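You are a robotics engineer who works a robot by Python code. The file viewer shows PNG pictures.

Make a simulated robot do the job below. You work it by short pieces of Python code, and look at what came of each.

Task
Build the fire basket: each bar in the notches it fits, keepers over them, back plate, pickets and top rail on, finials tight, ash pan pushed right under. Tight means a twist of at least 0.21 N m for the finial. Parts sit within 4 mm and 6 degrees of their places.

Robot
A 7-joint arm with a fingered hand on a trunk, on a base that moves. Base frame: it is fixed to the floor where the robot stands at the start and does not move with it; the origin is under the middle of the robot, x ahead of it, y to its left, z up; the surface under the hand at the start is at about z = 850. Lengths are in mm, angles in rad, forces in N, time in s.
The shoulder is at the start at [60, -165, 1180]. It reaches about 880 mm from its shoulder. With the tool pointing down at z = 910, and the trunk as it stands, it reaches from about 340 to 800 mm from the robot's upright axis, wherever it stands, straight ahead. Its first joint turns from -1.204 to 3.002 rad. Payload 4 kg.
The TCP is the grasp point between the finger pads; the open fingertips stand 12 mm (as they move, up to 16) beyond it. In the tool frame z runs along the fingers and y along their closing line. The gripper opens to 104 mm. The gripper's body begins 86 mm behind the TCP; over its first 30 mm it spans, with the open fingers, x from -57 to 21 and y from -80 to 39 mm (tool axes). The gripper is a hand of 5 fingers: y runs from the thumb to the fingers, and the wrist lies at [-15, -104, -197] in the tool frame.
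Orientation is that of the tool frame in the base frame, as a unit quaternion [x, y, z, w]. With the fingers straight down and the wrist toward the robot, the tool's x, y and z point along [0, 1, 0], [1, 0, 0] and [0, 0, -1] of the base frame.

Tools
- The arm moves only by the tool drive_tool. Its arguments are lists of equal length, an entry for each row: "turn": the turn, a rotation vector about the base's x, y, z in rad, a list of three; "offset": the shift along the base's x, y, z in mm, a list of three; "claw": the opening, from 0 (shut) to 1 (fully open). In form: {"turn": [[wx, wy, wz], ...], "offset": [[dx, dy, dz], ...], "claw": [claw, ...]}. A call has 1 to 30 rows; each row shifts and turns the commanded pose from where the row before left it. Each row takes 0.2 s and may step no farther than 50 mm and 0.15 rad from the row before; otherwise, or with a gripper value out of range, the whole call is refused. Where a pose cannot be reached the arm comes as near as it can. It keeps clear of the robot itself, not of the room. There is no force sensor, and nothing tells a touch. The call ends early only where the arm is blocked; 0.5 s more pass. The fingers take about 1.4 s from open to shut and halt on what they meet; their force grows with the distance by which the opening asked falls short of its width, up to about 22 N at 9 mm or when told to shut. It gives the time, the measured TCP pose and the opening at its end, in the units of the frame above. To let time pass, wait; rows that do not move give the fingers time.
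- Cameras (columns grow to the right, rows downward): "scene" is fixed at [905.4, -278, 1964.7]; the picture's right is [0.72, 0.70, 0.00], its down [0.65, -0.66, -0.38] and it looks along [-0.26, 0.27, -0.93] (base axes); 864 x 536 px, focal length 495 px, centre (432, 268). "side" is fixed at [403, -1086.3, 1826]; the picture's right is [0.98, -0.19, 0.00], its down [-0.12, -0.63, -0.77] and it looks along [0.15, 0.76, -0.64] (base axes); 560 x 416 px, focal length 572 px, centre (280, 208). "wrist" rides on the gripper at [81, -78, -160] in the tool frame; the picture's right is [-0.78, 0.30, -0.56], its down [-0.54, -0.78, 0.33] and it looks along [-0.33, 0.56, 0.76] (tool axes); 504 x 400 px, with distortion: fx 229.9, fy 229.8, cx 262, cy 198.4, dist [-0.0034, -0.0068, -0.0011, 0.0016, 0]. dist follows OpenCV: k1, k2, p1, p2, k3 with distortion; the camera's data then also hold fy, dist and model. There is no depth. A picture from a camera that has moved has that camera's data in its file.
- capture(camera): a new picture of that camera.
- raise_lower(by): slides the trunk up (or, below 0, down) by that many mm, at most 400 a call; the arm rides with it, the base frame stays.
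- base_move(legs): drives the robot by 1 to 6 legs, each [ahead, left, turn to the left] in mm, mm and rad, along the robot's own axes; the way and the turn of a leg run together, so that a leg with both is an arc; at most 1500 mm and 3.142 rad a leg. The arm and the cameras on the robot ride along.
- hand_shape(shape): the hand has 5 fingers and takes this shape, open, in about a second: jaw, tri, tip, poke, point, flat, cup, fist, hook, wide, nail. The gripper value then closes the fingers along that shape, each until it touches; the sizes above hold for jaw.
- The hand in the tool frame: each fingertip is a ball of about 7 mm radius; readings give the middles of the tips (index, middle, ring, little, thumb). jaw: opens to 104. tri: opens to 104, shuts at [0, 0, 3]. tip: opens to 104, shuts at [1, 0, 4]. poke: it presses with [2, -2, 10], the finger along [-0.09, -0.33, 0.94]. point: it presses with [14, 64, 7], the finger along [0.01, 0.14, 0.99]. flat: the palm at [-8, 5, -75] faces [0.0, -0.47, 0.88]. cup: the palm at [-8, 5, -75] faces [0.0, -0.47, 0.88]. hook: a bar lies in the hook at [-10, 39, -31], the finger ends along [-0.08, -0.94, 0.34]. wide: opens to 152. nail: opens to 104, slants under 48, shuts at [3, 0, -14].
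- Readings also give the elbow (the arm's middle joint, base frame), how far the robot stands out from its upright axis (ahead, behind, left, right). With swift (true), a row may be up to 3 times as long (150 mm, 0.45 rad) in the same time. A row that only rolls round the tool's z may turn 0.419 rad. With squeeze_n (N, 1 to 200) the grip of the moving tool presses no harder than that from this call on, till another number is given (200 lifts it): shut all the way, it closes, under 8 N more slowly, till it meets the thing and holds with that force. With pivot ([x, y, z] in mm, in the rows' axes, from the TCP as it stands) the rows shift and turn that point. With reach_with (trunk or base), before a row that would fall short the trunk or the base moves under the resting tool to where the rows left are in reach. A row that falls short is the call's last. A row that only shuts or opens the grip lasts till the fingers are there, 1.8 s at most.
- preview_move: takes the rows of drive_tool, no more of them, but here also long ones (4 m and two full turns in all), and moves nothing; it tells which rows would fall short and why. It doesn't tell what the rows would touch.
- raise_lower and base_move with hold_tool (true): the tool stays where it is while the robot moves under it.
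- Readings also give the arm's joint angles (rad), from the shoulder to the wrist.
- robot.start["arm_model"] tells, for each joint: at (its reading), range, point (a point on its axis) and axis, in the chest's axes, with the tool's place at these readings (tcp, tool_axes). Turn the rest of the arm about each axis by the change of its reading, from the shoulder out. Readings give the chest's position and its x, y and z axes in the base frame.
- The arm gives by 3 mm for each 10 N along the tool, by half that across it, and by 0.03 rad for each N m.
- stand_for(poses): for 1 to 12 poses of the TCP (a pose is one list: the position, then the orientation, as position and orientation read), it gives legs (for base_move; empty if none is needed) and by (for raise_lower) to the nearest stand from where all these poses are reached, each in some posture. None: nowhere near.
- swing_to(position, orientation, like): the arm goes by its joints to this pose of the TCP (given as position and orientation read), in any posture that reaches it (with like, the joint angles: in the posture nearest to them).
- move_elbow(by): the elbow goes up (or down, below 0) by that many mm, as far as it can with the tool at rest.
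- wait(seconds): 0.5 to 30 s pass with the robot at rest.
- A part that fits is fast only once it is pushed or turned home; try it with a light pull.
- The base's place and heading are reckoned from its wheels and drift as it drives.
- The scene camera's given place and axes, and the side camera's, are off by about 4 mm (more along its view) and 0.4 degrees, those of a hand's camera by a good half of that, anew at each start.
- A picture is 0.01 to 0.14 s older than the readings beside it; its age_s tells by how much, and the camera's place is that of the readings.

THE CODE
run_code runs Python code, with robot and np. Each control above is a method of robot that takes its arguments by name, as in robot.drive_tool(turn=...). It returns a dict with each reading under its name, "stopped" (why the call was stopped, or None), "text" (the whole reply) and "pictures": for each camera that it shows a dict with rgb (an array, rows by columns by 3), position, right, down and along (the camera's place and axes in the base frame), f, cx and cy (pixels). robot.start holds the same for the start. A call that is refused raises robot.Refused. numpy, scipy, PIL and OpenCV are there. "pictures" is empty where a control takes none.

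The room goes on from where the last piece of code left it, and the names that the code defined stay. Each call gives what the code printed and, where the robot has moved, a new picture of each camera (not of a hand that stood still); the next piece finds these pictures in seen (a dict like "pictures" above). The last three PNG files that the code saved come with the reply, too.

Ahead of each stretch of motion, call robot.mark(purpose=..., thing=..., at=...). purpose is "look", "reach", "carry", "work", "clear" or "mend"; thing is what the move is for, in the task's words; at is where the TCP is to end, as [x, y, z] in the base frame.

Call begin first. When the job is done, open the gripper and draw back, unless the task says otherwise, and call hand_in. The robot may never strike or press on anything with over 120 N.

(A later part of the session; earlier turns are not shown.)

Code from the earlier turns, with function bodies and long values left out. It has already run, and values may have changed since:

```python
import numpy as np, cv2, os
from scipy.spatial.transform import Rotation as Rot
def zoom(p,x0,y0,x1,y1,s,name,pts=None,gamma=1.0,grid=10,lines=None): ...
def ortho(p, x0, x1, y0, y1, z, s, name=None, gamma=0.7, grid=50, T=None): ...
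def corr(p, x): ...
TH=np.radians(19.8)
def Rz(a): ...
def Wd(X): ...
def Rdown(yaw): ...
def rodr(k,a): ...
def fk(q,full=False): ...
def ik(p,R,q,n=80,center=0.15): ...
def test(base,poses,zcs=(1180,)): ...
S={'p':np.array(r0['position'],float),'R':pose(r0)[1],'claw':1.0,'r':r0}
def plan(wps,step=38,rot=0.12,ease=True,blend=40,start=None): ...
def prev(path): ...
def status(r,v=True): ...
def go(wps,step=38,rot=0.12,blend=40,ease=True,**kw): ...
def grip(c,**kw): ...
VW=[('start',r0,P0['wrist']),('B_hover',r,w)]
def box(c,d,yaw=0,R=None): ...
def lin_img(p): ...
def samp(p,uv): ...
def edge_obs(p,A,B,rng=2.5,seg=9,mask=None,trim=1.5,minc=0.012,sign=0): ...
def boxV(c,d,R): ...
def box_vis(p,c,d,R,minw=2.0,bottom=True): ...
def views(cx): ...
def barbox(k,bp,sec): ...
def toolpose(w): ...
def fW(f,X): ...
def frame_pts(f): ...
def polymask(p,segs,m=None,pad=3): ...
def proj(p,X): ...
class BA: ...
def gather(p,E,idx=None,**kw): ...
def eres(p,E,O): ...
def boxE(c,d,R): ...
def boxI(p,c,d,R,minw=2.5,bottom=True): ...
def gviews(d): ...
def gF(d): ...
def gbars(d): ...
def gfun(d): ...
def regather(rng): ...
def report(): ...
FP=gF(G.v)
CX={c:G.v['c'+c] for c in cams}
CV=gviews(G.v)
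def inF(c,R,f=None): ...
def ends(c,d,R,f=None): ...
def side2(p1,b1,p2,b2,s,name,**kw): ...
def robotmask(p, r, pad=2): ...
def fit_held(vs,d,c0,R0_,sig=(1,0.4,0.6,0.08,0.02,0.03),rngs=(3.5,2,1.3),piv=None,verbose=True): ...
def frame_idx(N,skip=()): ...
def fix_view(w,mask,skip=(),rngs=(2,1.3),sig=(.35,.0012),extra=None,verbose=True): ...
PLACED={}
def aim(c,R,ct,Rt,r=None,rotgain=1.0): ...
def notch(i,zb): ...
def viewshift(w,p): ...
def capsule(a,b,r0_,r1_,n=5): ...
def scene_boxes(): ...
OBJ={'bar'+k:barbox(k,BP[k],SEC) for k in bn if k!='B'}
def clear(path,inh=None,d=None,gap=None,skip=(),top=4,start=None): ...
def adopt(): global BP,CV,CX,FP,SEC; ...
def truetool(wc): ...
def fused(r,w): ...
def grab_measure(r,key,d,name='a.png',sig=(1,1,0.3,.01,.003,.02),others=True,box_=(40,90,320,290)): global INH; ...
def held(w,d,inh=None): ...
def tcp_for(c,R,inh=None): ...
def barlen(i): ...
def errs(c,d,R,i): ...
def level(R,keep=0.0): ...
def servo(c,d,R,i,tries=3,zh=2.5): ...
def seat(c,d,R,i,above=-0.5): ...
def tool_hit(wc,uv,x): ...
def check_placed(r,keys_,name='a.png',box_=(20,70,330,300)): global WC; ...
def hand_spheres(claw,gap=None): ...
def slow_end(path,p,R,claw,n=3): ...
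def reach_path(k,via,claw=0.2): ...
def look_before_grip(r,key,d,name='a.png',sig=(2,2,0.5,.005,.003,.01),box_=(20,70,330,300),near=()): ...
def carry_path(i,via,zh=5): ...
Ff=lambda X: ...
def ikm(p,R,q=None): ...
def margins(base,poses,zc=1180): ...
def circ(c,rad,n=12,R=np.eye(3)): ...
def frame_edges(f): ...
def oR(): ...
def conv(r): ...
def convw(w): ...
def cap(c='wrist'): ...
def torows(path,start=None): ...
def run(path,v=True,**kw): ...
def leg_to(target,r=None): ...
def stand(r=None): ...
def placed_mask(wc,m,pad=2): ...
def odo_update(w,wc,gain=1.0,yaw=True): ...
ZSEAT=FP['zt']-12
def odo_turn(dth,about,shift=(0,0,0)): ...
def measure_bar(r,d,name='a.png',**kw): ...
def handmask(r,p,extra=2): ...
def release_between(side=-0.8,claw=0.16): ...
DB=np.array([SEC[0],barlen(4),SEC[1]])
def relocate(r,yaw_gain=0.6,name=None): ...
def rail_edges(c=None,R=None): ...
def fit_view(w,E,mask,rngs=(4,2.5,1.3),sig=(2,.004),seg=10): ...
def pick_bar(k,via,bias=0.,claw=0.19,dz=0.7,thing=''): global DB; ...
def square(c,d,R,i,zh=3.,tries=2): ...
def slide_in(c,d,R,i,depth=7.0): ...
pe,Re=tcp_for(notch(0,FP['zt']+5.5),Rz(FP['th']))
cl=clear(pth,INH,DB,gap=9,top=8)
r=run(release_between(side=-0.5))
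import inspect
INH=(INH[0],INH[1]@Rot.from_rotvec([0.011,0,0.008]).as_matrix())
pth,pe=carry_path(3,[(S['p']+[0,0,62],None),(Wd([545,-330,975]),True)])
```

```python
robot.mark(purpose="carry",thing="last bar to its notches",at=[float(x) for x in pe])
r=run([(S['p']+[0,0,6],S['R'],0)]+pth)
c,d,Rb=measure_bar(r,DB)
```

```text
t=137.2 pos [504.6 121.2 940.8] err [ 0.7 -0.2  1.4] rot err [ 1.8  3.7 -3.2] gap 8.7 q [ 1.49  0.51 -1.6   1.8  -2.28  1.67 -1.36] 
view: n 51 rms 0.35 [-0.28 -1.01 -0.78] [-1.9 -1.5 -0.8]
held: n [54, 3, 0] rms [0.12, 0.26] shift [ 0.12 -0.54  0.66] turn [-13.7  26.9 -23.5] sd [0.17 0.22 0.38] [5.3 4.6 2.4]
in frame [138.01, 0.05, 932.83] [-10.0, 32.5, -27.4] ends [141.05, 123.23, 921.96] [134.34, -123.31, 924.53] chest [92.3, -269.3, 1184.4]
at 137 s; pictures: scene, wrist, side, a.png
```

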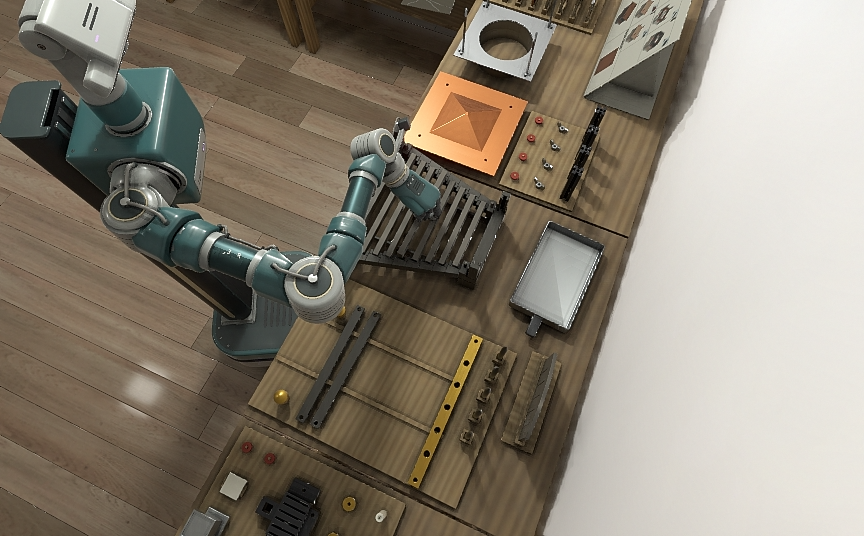

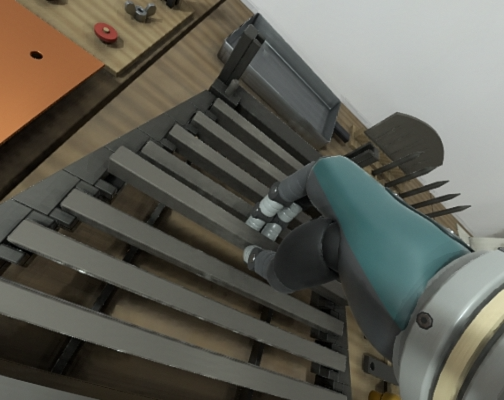

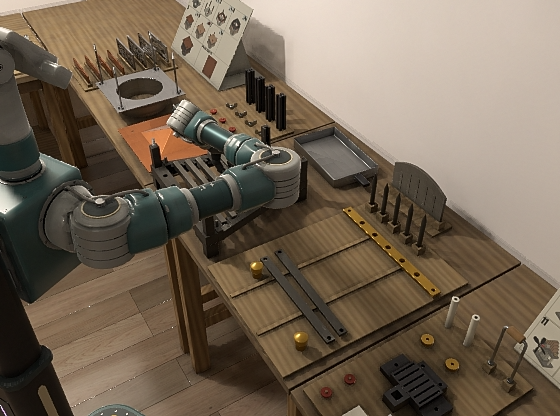

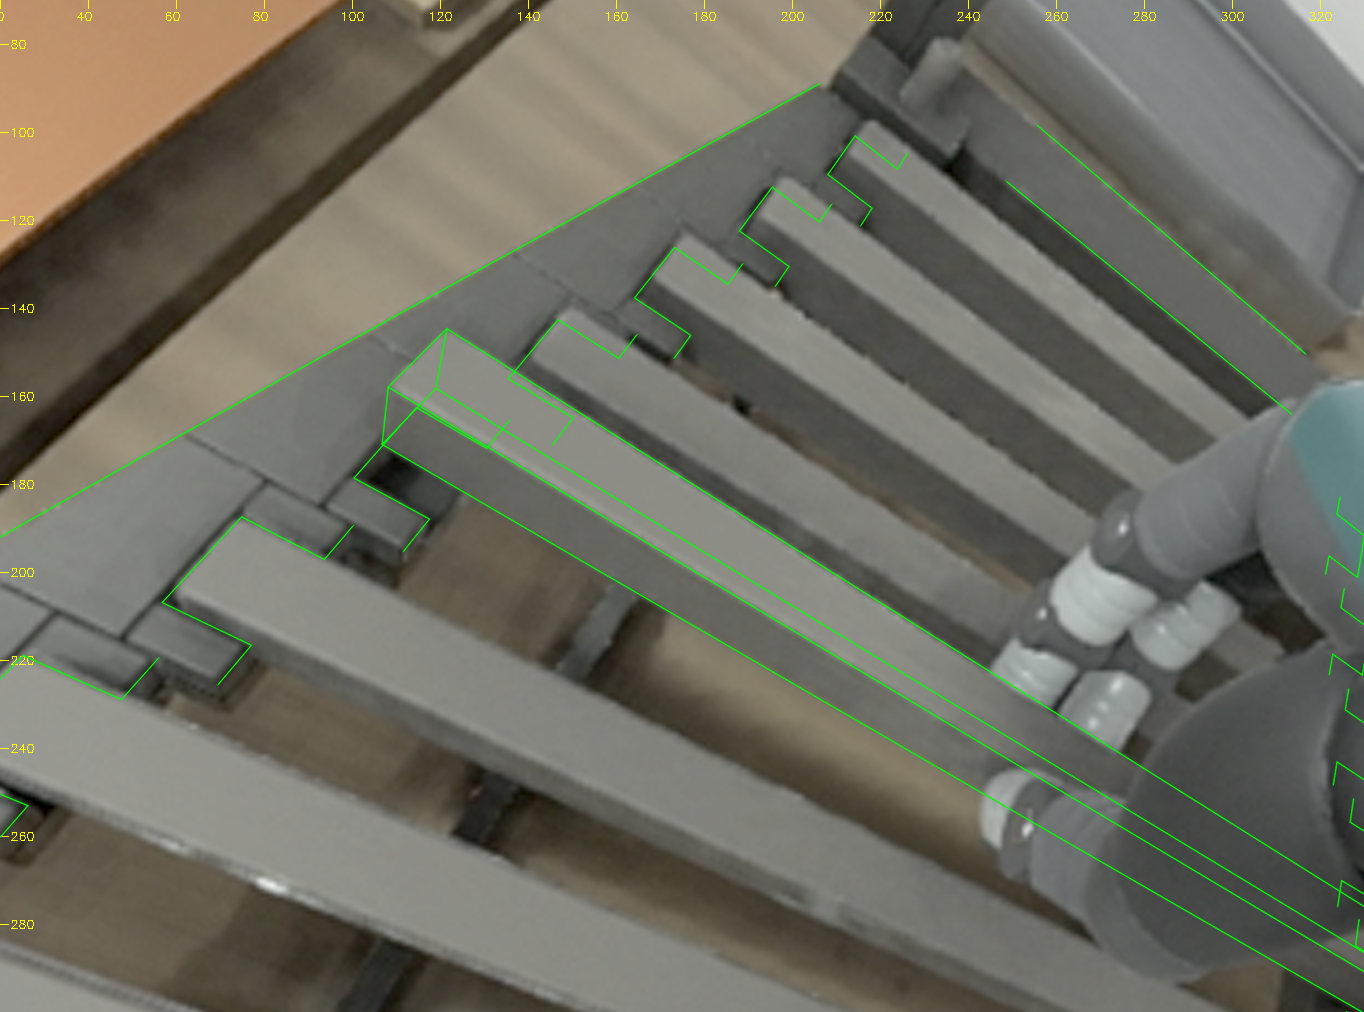

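```python
c,d,Rb,ok=square(c,d,Rb,3)
print(ok, inF(notch(3,ZSEAT),Rz(FP['th'])))
```

```text
errs [ 3.88 -2.83 -0.04  5.29]
t=137.8 pos [504.1 121.7 935.7] err [ 0.7  0.5 -0.1] rot err [0.4 2.  0.8] gap 8.7 q [ 1.49  0.51 -1.61  1.8  -2.29  1.65 -1.38] 
view: n 52 rms 0.32 [-0.11 -1.05 -0.26] [-2.6 -1.2 -0.5]
held: n [54, 3, 0] rms [0.12, 0.34] shift [ 0.1  -0.44  0.63] turn [-11.5  27.7 -18.5] sd [0.17 0.22 0.38] [5.5 4.7 2.5]
in frame [137.52, 0.49, 928.48] [-11.0, 32.5, 4.1] ends [136.68, 123.7, 917.56] [137.73, -122.93, 920.25] chest [92.4, -269.3, 1184.4]
  errs [-0.49  0.56  0.38  0.89]
True (array([ 1.37166037e+02, -7.13139569e-15,  9.14261379e+02]), array([0., 0., 0.]))
at 138 s; pictures: scene, wrist, side, a.png
```

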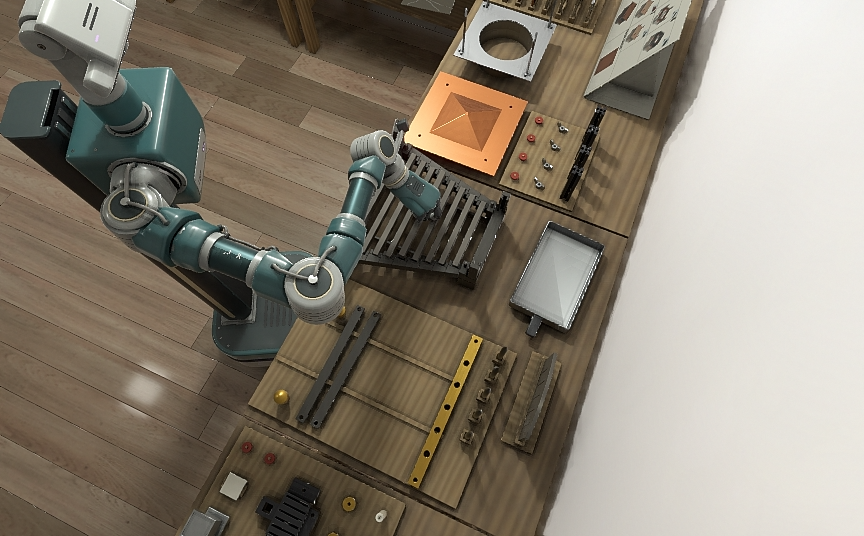

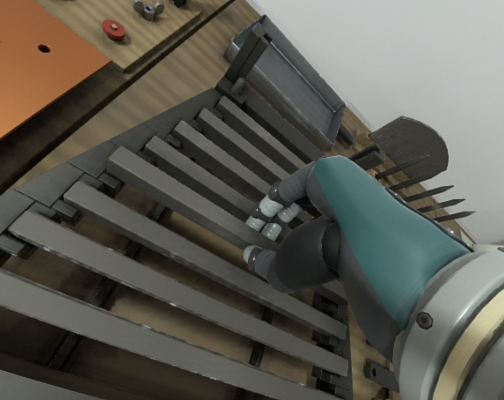

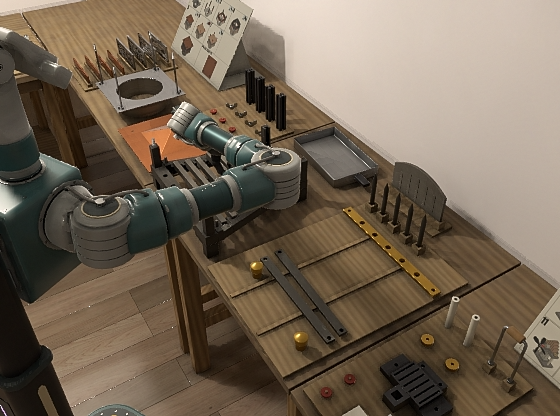

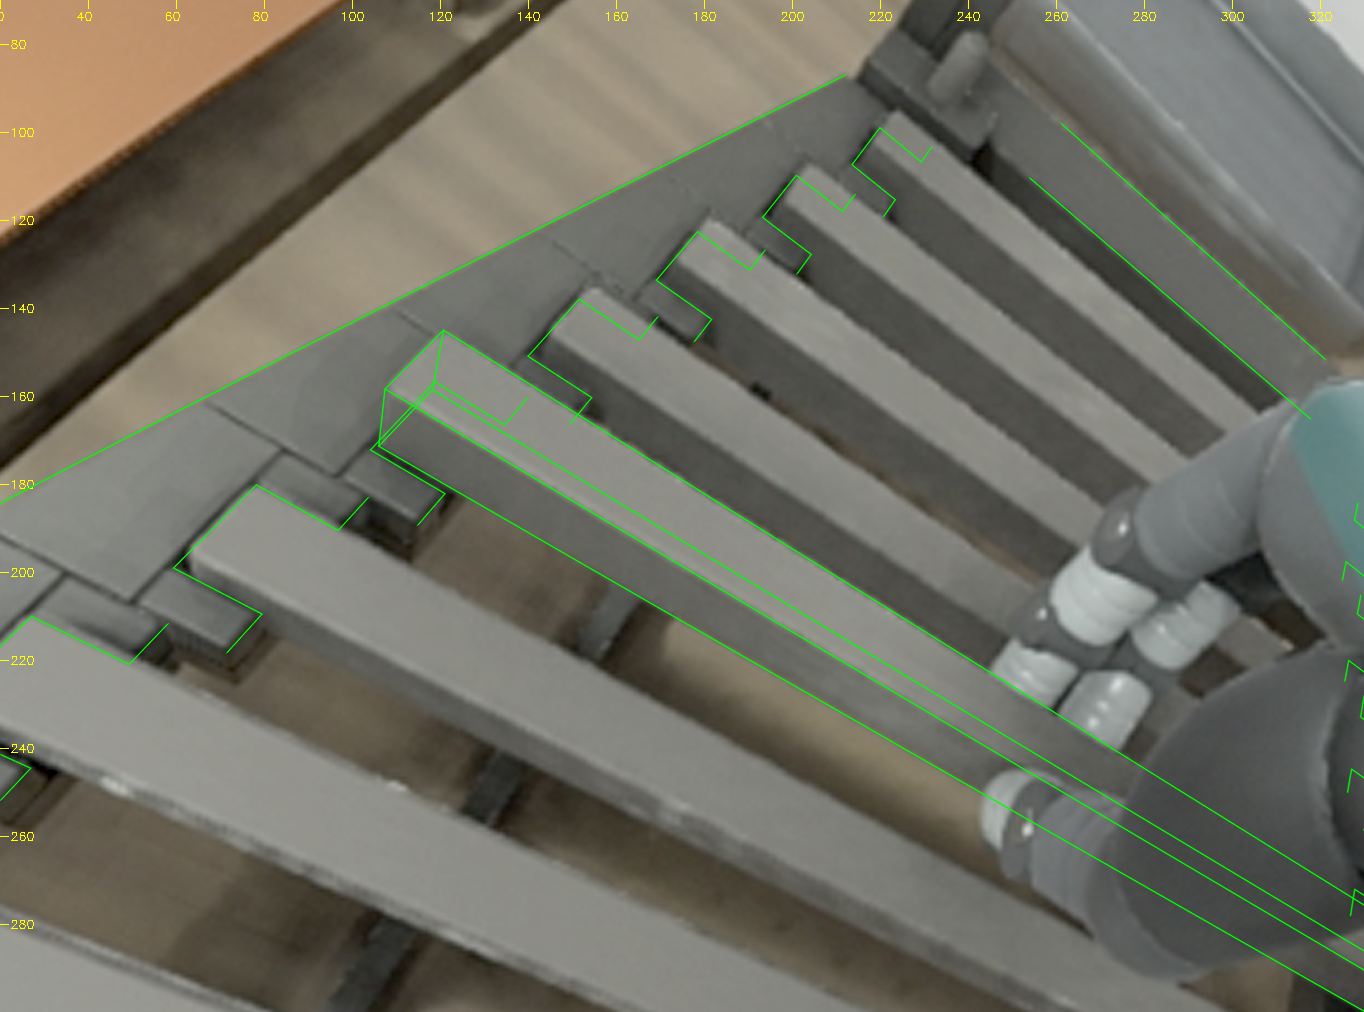

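```python
out=slide_in(c,d,Rb,3,depth=6)
print(out if not isinstance(out,dict) else '')
```

```text
t=138.9 pos [504.8 122.4 928.3] err [1.4 1.2 0.7] rot err [ 2.   0.9 -2. ] gap 8.4 q [ 1.48  0.51 -1.62  1.8  -2.3   1.64 -1.37] 
view: n 51 rms 0.28 [-0.13 -1.31 -0.2 ] [-3.5 -1.4 -1.3]
held: n [52, 3, 0] rms [0.11, 0.29] shift [ 0.1  -0.64  0.28] turn [ -0.8  12.6 -24.4] sd [0.16 0.21 0.36] [4.6 4.7 2.1]
in frame [137.08, 0.67, 920.44] [0.4, 16.9, -3.9] ends [137.39, 124.0, 910.9] [136.44, -122.65, 910.81] chest [92.3, -269.3, 1184.4]
  errs [ 0.22 -0.73  0.67 -5.86]
(array([502.50665863, 121.67525562, 920.44402072]), array([ 13.53556031, 246.65      ,  19.17741553]), array([[ 9.36522317e-01, -3.50243443e-01,  1.59837777e-02],
       [ 3.50198718e-01,  9.36658642e-01,  5.60777720e-03],
       [-1.69354307e-02,  3.45689955e-04,  9.99856526e-01]]))
at 139 s; pictures: scene, wrist, side, b.png
```

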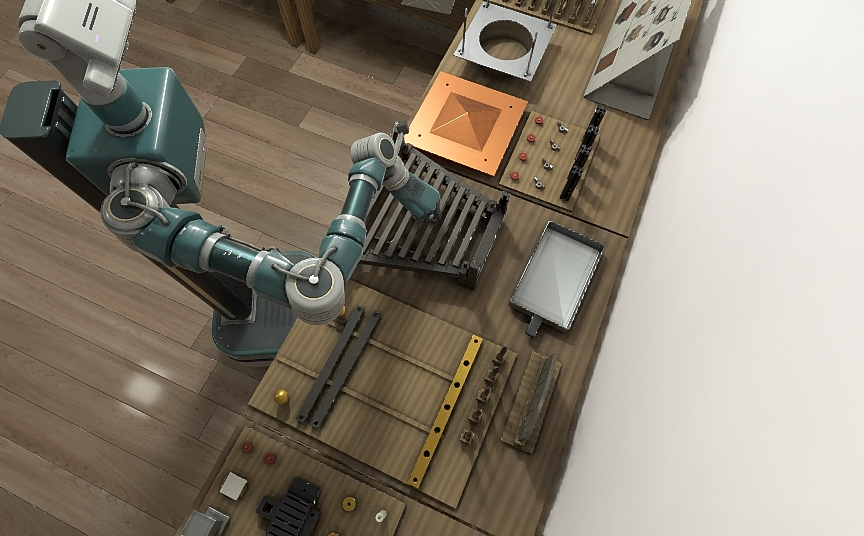

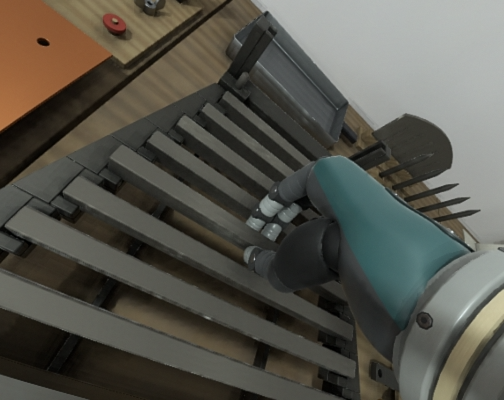

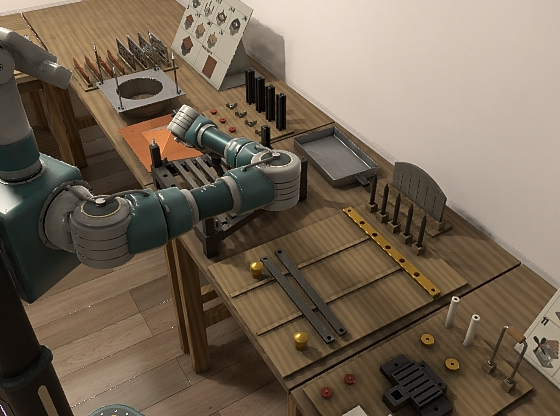

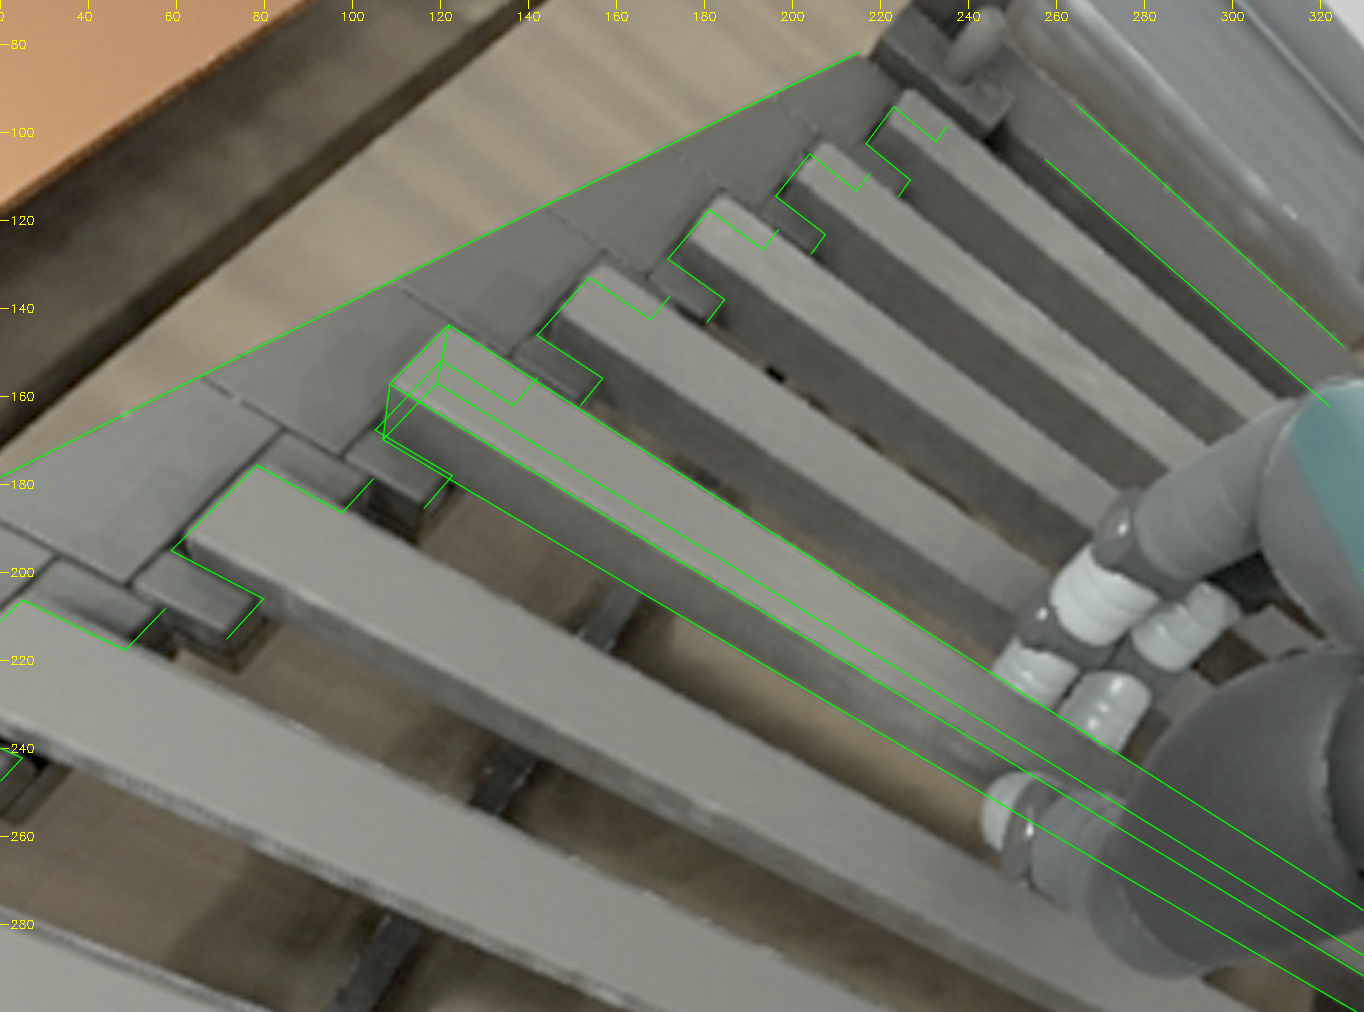

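```python
robot.mark(purpose="clear",thing="last bar",at=[float(x) for x in S['p']+[0,0,25]])
pth=release_between(side=0)
print([(np.round(p-S['p'],1).tolist(),cl) for p,R,cl in pth])
r=run(pth)
PLACED['C']=(notch(3,ZSEAT),DB,Rz(FP['th']))
check_placed(r,['C'])
```

```text
[([0.0, 0.0, 1.0], 0.16), ([0.0, 0.0, 3.0], 0.16), ([0.0, 0.0, 4.7], 0.16), ([0.0, 0.0, 12.7], 0.16), ([0.0, 0.0, 30.7], 0.16)]
t=140.4 pos [502.8 122.1 956.9] err [-0.6  0.9 -1.4] rot err [-2.4  1.5  0.8] gap 17.7 q [ 1.52  0.51 -1.59  1.81 -2.25  1.67 -1.4 ] 
view: n 58 rms 0.15 [ 0.14 -0.7  -0.54] [-0.6  0.3  1.1]
held: n [53, 4, 0] rms [0.28, 0.29] shift [0.21 0.65 0.45] turn [-11.  -12.7  -3.7] sd [0.21 0.28 0.53] [6.1 5.7 2.4]
C [1.374e+02 6.000e-01 9.147e+02] [-11. -13.  -4.] ends [138.02, 123.8, 903.77] [137.1, -122.83, 906.48]
at 140 s; pictures: scene, wrist, side, a.png
```

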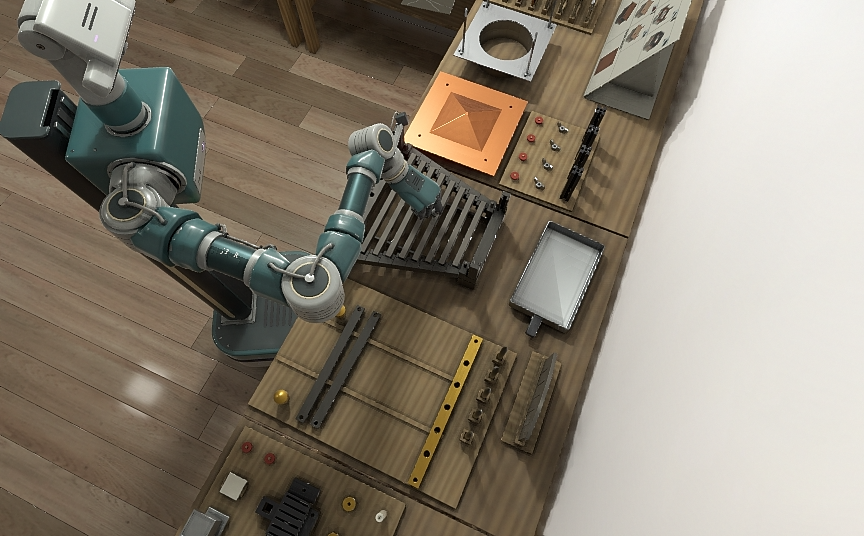

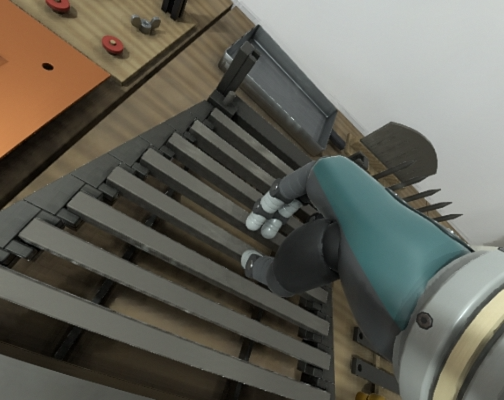

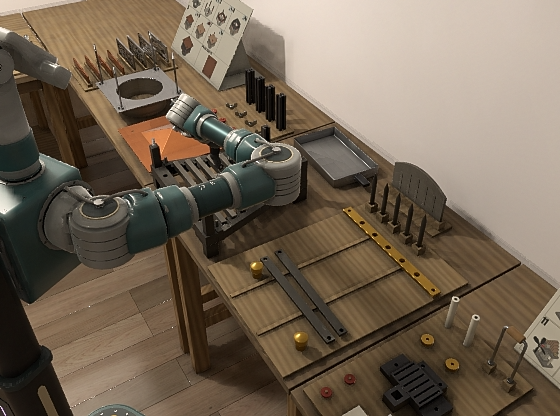

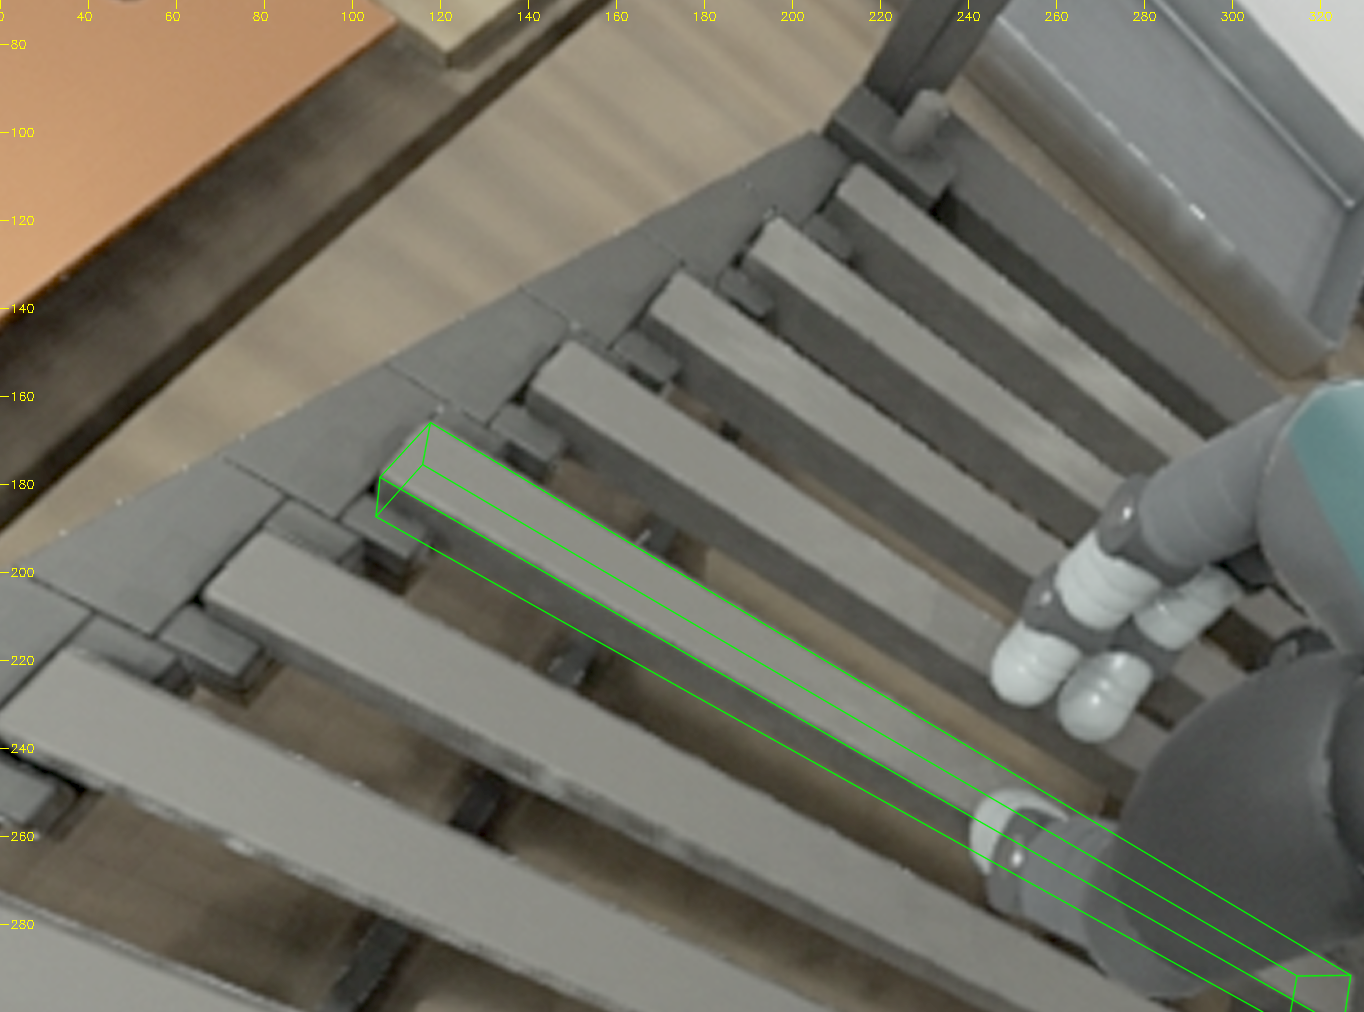

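```python
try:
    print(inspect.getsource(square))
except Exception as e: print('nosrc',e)
names=[k for k,v in globals().items() if inspect.isfunction(v)]
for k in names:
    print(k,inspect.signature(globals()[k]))
print(OBJ)
print(FP)
```

```text
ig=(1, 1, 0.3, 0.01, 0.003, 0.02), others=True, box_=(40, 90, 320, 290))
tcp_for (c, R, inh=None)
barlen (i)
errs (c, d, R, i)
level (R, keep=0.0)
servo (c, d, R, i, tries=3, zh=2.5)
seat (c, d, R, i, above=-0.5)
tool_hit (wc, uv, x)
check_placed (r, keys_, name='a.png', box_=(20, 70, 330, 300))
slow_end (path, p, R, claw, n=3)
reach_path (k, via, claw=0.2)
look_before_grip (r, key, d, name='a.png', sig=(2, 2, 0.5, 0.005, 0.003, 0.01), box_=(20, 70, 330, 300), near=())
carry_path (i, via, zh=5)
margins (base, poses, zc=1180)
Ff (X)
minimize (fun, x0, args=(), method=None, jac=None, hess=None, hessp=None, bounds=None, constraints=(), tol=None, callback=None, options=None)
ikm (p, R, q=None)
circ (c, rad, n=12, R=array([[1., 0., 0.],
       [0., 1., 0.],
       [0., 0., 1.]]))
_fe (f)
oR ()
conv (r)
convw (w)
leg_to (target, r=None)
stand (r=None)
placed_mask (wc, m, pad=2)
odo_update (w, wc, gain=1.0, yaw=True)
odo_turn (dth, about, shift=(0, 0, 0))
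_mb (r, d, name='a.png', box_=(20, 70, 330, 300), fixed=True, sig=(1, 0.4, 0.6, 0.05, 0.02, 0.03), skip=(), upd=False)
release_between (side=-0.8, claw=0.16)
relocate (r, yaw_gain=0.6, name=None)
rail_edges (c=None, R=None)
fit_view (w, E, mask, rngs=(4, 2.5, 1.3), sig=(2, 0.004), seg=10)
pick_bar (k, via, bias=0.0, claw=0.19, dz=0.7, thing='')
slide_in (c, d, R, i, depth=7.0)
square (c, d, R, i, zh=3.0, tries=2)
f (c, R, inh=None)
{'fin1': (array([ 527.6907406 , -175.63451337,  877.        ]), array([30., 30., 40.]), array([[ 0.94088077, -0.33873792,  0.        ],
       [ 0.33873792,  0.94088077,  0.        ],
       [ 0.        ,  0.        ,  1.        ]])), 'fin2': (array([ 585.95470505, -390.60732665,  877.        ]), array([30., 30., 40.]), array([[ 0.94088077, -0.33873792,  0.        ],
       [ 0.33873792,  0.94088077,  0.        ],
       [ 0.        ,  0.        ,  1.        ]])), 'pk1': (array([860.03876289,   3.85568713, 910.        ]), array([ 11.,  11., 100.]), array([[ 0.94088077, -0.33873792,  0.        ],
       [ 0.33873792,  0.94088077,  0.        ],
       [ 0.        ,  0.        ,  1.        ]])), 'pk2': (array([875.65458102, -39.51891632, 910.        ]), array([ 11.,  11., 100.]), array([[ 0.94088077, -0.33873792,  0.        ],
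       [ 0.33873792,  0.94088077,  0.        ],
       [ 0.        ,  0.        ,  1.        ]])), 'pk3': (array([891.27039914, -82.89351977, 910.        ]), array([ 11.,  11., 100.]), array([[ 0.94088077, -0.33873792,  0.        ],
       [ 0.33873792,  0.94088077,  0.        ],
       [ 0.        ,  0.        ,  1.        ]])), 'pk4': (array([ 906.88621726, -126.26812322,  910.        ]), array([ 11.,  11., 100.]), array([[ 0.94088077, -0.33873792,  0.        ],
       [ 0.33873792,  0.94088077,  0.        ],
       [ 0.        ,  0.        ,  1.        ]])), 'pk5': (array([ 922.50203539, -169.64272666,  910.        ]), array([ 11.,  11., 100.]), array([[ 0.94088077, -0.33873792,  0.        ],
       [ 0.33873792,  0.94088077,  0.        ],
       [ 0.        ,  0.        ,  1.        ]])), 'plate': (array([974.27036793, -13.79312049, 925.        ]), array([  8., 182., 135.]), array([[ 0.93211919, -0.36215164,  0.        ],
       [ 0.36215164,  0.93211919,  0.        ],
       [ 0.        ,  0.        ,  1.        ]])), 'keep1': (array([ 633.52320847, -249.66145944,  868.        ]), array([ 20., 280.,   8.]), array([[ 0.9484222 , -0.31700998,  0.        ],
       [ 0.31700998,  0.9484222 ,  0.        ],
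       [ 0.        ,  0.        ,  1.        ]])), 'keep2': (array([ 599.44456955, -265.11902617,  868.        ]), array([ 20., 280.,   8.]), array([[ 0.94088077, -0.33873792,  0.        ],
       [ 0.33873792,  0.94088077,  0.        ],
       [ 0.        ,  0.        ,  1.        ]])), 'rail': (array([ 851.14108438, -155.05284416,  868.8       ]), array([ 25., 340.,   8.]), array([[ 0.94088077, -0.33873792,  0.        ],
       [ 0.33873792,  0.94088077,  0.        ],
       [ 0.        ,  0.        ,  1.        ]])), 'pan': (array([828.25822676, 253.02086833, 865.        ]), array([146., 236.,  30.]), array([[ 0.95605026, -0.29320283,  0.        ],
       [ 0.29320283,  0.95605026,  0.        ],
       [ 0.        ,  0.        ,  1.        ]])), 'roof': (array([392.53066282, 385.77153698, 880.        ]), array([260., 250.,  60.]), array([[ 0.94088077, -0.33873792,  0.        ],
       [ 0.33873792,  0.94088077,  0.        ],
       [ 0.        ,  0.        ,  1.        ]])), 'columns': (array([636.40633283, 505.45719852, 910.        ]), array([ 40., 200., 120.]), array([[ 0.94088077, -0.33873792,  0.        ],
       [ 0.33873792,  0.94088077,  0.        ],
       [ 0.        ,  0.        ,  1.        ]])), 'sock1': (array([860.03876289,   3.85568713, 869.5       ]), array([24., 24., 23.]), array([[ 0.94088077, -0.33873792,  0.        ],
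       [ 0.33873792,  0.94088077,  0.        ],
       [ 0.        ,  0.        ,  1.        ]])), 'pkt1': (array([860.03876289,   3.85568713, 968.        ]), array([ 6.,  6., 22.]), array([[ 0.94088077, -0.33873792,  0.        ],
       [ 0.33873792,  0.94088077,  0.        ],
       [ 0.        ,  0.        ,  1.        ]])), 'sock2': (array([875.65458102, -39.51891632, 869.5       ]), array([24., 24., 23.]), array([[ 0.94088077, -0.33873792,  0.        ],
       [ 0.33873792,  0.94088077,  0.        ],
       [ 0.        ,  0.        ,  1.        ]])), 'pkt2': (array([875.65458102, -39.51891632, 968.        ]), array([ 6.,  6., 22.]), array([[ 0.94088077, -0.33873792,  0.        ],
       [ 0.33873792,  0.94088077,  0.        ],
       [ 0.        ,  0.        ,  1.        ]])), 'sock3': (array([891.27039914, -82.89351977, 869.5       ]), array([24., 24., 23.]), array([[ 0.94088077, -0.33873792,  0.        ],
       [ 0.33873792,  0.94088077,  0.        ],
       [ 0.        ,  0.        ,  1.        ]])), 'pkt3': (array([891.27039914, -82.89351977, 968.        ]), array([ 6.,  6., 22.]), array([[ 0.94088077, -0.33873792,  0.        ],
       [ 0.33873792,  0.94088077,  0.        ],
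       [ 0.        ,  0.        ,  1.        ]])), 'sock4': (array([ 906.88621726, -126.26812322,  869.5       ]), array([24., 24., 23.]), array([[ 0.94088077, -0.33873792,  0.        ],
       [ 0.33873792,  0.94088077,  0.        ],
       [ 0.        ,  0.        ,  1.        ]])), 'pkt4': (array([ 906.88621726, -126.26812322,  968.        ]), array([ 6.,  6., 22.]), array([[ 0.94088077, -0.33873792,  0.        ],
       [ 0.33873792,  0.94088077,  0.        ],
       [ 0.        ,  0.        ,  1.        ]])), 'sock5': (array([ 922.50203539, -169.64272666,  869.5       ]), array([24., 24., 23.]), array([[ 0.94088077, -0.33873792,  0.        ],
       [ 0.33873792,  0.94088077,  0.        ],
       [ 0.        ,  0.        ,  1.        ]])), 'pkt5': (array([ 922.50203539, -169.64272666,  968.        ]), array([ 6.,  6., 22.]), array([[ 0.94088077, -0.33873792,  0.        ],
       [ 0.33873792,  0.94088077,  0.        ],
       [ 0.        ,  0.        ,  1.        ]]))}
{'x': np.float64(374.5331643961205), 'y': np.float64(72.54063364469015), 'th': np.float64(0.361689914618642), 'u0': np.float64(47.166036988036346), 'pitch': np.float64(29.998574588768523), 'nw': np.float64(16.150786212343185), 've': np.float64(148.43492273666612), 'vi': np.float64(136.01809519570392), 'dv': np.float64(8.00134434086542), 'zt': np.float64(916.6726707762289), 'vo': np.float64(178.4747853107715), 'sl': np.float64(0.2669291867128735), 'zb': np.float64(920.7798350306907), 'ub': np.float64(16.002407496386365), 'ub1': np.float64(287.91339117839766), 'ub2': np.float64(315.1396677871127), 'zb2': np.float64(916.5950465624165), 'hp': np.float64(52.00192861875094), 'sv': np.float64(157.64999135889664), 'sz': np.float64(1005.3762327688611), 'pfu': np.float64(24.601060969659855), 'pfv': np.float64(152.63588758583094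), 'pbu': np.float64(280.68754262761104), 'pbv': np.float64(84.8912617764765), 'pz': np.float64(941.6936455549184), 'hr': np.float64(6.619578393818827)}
at 140 s; pictures: none, as the robot has not moved
```

```python
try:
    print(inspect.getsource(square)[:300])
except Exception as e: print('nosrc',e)
names=[k for k,v in globals().items() if inspect.isfunction(v)]
s=''
for k in names[:names.index('tcp_for')]:
    t=str(inspect.signature(globals()[k])).replace('\n','').replace('  ','')
    s+=k+t[:150]+'\n'
print(s)
print(list(CV.keys()) if isinstance(CV,dict) else len(CV), len(VW), [v[0] for v in VW])
```

```text
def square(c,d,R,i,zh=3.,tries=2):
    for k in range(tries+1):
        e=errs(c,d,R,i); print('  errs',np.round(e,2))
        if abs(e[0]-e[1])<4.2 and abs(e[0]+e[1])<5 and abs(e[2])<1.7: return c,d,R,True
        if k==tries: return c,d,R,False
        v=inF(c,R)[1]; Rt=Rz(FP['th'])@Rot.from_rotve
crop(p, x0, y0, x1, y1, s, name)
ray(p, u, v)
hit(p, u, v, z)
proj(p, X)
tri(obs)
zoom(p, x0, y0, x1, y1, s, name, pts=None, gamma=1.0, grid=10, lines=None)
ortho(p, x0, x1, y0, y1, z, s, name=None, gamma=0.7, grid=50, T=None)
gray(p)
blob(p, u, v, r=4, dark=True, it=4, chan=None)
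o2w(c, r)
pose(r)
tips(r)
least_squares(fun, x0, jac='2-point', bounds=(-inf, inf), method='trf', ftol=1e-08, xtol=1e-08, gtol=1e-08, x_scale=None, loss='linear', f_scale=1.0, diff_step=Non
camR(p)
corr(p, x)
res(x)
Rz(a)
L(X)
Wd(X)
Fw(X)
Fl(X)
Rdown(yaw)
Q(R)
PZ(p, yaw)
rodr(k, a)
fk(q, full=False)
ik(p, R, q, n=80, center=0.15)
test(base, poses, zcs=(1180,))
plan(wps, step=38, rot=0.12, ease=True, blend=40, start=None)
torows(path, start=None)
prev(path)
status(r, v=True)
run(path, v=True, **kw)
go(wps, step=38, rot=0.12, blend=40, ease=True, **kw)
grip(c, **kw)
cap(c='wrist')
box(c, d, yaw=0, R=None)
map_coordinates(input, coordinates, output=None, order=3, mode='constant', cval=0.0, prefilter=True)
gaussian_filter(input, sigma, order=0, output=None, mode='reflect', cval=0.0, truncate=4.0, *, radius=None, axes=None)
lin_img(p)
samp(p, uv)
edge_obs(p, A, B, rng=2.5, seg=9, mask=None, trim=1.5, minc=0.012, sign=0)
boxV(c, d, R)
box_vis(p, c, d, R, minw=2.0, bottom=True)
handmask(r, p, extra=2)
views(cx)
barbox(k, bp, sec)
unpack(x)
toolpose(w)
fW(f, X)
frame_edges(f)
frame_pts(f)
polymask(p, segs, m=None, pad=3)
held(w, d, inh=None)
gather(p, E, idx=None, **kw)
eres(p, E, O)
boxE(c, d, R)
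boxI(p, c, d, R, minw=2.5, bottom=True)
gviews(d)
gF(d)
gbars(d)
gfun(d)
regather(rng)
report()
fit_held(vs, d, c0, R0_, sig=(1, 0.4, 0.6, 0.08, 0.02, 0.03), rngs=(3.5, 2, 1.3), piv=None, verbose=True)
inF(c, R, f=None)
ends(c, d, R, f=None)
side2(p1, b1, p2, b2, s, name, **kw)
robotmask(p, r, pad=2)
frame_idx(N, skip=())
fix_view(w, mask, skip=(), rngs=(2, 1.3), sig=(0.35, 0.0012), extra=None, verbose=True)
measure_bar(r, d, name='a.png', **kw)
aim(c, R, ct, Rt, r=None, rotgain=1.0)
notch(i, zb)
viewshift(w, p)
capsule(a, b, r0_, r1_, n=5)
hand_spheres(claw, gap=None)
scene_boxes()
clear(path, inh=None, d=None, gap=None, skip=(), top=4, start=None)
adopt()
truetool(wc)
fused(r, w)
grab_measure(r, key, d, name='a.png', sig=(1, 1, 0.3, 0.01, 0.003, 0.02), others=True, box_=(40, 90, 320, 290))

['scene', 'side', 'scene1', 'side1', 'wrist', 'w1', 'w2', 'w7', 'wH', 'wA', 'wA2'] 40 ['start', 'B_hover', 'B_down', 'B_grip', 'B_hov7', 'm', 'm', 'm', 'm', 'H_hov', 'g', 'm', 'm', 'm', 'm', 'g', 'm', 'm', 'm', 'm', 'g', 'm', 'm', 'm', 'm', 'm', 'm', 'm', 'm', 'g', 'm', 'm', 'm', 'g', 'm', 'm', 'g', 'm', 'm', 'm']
at 140 s; pictures: none, as the robot has not moved
```

```python
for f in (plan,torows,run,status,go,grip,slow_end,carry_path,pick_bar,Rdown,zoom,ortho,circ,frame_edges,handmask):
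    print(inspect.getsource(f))
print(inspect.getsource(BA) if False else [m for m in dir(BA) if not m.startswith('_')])
sc=corr(cap('scene')[0],CX['scene']); sd=corr(cap('side')[0],CX['side'])
zoom(sc,260,290,400,440,8,'a.png',gamma=0.6,grid=20,lines=list(boxE(*OBJ['keep1']))+list(boxE(*OBJ['keep2'])))
zoom(sd,235,240,360,360,9,'b.png',gamma=0.6,grid=20)
```

```text
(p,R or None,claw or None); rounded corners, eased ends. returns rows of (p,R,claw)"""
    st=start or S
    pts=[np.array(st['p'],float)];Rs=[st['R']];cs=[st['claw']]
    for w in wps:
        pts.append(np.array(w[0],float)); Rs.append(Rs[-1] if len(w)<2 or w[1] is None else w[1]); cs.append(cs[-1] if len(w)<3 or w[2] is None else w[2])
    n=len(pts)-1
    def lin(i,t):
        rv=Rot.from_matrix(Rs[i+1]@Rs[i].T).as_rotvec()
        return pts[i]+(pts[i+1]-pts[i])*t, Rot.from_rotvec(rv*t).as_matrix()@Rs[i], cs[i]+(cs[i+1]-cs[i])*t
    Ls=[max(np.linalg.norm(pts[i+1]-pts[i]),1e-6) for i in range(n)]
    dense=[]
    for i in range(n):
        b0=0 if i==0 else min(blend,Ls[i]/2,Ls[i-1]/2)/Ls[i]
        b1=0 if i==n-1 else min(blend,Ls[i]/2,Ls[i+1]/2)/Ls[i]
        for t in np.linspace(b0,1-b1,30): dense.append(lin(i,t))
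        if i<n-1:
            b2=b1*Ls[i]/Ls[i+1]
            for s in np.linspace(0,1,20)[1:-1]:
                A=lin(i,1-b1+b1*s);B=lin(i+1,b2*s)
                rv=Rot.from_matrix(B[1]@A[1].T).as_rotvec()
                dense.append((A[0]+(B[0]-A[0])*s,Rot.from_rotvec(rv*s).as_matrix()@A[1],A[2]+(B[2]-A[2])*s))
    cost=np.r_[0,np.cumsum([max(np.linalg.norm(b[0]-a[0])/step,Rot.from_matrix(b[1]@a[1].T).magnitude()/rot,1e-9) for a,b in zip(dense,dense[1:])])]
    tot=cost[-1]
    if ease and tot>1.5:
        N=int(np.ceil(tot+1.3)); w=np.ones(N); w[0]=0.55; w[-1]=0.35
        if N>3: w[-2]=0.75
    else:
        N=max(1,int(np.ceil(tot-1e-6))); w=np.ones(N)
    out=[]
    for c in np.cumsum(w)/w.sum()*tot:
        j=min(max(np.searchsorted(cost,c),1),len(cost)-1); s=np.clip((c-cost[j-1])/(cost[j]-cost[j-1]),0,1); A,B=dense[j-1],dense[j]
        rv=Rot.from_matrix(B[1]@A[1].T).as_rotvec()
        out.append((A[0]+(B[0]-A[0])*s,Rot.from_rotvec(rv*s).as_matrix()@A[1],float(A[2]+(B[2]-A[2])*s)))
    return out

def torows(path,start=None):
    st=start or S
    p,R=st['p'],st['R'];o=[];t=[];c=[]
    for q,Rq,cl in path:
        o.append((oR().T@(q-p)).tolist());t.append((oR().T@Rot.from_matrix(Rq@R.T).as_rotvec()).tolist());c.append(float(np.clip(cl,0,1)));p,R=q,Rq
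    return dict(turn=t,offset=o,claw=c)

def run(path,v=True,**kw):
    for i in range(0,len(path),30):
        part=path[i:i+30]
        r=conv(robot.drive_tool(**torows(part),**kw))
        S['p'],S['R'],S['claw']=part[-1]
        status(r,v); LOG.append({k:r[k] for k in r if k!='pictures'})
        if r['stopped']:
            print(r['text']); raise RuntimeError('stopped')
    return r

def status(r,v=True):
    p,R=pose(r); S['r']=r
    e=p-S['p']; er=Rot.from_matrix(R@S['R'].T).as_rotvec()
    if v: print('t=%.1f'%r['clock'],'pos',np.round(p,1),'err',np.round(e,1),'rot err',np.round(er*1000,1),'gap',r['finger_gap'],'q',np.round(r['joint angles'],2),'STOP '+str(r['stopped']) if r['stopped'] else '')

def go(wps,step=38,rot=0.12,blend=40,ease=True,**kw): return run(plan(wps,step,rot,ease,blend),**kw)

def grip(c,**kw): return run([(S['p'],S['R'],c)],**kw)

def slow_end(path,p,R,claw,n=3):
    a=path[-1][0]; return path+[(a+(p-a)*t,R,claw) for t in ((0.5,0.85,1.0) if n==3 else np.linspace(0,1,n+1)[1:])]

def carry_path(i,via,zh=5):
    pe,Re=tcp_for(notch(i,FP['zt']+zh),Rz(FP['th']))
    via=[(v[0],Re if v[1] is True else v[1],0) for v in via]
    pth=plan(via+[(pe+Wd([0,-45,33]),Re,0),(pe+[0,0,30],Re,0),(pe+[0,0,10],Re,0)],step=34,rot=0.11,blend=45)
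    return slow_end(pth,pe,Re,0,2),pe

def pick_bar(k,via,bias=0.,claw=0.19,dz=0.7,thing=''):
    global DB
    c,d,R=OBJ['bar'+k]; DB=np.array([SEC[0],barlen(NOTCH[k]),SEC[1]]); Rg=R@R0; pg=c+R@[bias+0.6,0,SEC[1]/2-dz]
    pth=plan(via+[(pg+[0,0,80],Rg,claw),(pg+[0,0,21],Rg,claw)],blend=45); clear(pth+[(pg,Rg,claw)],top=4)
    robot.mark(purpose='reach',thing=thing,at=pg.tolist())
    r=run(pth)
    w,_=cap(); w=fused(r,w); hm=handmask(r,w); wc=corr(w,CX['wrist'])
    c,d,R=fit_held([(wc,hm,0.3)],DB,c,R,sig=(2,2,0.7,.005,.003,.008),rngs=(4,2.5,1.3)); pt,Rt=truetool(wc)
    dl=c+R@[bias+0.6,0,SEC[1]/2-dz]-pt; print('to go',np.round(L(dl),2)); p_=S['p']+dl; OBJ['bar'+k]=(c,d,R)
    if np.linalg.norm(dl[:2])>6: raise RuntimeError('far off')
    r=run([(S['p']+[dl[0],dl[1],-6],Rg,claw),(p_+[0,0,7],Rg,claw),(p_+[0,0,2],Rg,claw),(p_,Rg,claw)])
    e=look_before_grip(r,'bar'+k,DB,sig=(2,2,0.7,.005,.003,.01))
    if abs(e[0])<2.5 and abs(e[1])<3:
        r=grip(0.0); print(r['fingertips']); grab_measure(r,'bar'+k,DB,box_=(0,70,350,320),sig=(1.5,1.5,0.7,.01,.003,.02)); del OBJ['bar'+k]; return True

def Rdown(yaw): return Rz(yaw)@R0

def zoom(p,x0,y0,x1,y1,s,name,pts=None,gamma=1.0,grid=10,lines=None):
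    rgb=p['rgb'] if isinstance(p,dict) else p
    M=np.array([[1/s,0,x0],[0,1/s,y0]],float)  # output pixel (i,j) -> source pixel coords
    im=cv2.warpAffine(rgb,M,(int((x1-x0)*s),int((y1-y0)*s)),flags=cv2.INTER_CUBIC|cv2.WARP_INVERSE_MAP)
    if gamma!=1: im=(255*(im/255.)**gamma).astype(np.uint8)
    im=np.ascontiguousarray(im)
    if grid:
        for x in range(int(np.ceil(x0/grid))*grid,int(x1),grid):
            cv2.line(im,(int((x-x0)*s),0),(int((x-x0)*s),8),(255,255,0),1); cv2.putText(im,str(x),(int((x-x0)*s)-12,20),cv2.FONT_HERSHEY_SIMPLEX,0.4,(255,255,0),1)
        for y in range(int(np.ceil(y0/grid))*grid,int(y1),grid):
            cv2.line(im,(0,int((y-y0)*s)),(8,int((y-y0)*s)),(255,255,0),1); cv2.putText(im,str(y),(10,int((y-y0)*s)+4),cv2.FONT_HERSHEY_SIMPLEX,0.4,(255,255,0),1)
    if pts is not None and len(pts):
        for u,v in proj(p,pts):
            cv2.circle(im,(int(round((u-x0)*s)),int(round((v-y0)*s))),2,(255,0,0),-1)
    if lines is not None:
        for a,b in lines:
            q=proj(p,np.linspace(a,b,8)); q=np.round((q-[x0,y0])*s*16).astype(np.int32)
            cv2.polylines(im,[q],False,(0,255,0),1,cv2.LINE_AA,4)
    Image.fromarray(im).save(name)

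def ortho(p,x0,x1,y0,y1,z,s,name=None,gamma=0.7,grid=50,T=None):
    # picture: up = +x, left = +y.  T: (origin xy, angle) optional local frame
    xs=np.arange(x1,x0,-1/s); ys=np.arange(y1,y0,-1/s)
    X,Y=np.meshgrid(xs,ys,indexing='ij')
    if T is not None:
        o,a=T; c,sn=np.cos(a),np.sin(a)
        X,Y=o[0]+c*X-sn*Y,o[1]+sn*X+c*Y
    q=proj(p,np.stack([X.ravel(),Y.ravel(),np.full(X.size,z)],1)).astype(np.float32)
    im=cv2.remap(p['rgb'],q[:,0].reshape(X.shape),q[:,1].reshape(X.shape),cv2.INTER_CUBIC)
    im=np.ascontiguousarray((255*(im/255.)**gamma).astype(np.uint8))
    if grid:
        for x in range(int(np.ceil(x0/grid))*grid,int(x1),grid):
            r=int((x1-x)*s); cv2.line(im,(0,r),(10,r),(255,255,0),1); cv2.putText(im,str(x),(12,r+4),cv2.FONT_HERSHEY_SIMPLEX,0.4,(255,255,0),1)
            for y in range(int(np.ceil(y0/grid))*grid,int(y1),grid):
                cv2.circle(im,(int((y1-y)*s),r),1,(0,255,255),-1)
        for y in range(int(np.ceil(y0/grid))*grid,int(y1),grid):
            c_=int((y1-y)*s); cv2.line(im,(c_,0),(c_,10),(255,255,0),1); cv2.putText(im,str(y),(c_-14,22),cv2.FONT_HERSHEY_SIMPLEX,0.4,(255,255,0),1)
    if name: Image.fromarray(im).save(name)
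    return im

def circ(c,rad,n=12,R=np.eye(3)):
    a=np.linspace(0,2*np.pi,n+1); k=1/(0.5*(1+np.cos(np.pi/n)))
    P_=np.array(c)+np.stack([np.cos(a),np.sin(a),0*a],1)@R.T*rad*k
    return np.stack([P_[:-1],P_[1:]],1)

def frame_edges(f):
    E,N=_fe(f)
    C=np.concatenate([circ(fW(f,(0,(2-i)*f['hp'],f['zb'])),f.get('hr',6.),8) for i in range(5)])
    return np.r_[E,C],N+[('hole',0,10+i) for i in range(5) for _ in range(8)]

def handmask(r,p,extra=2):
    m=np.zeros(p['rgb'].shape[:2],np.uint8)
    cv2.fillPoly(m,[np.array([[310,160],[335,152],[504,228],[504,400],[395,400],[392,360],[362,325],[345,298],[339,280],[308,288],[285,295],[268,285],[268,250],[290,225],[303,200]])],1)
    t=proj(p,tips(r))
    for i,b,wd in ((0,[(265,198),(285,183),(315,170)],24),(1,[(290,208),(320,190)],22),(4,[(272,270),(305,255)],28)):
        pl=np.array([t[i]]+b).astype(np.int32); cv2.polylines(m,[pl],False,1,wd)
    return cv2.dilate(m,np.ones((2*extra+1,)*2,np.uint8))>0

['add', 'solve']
at 140 s; pictures: a.png, b.png
```

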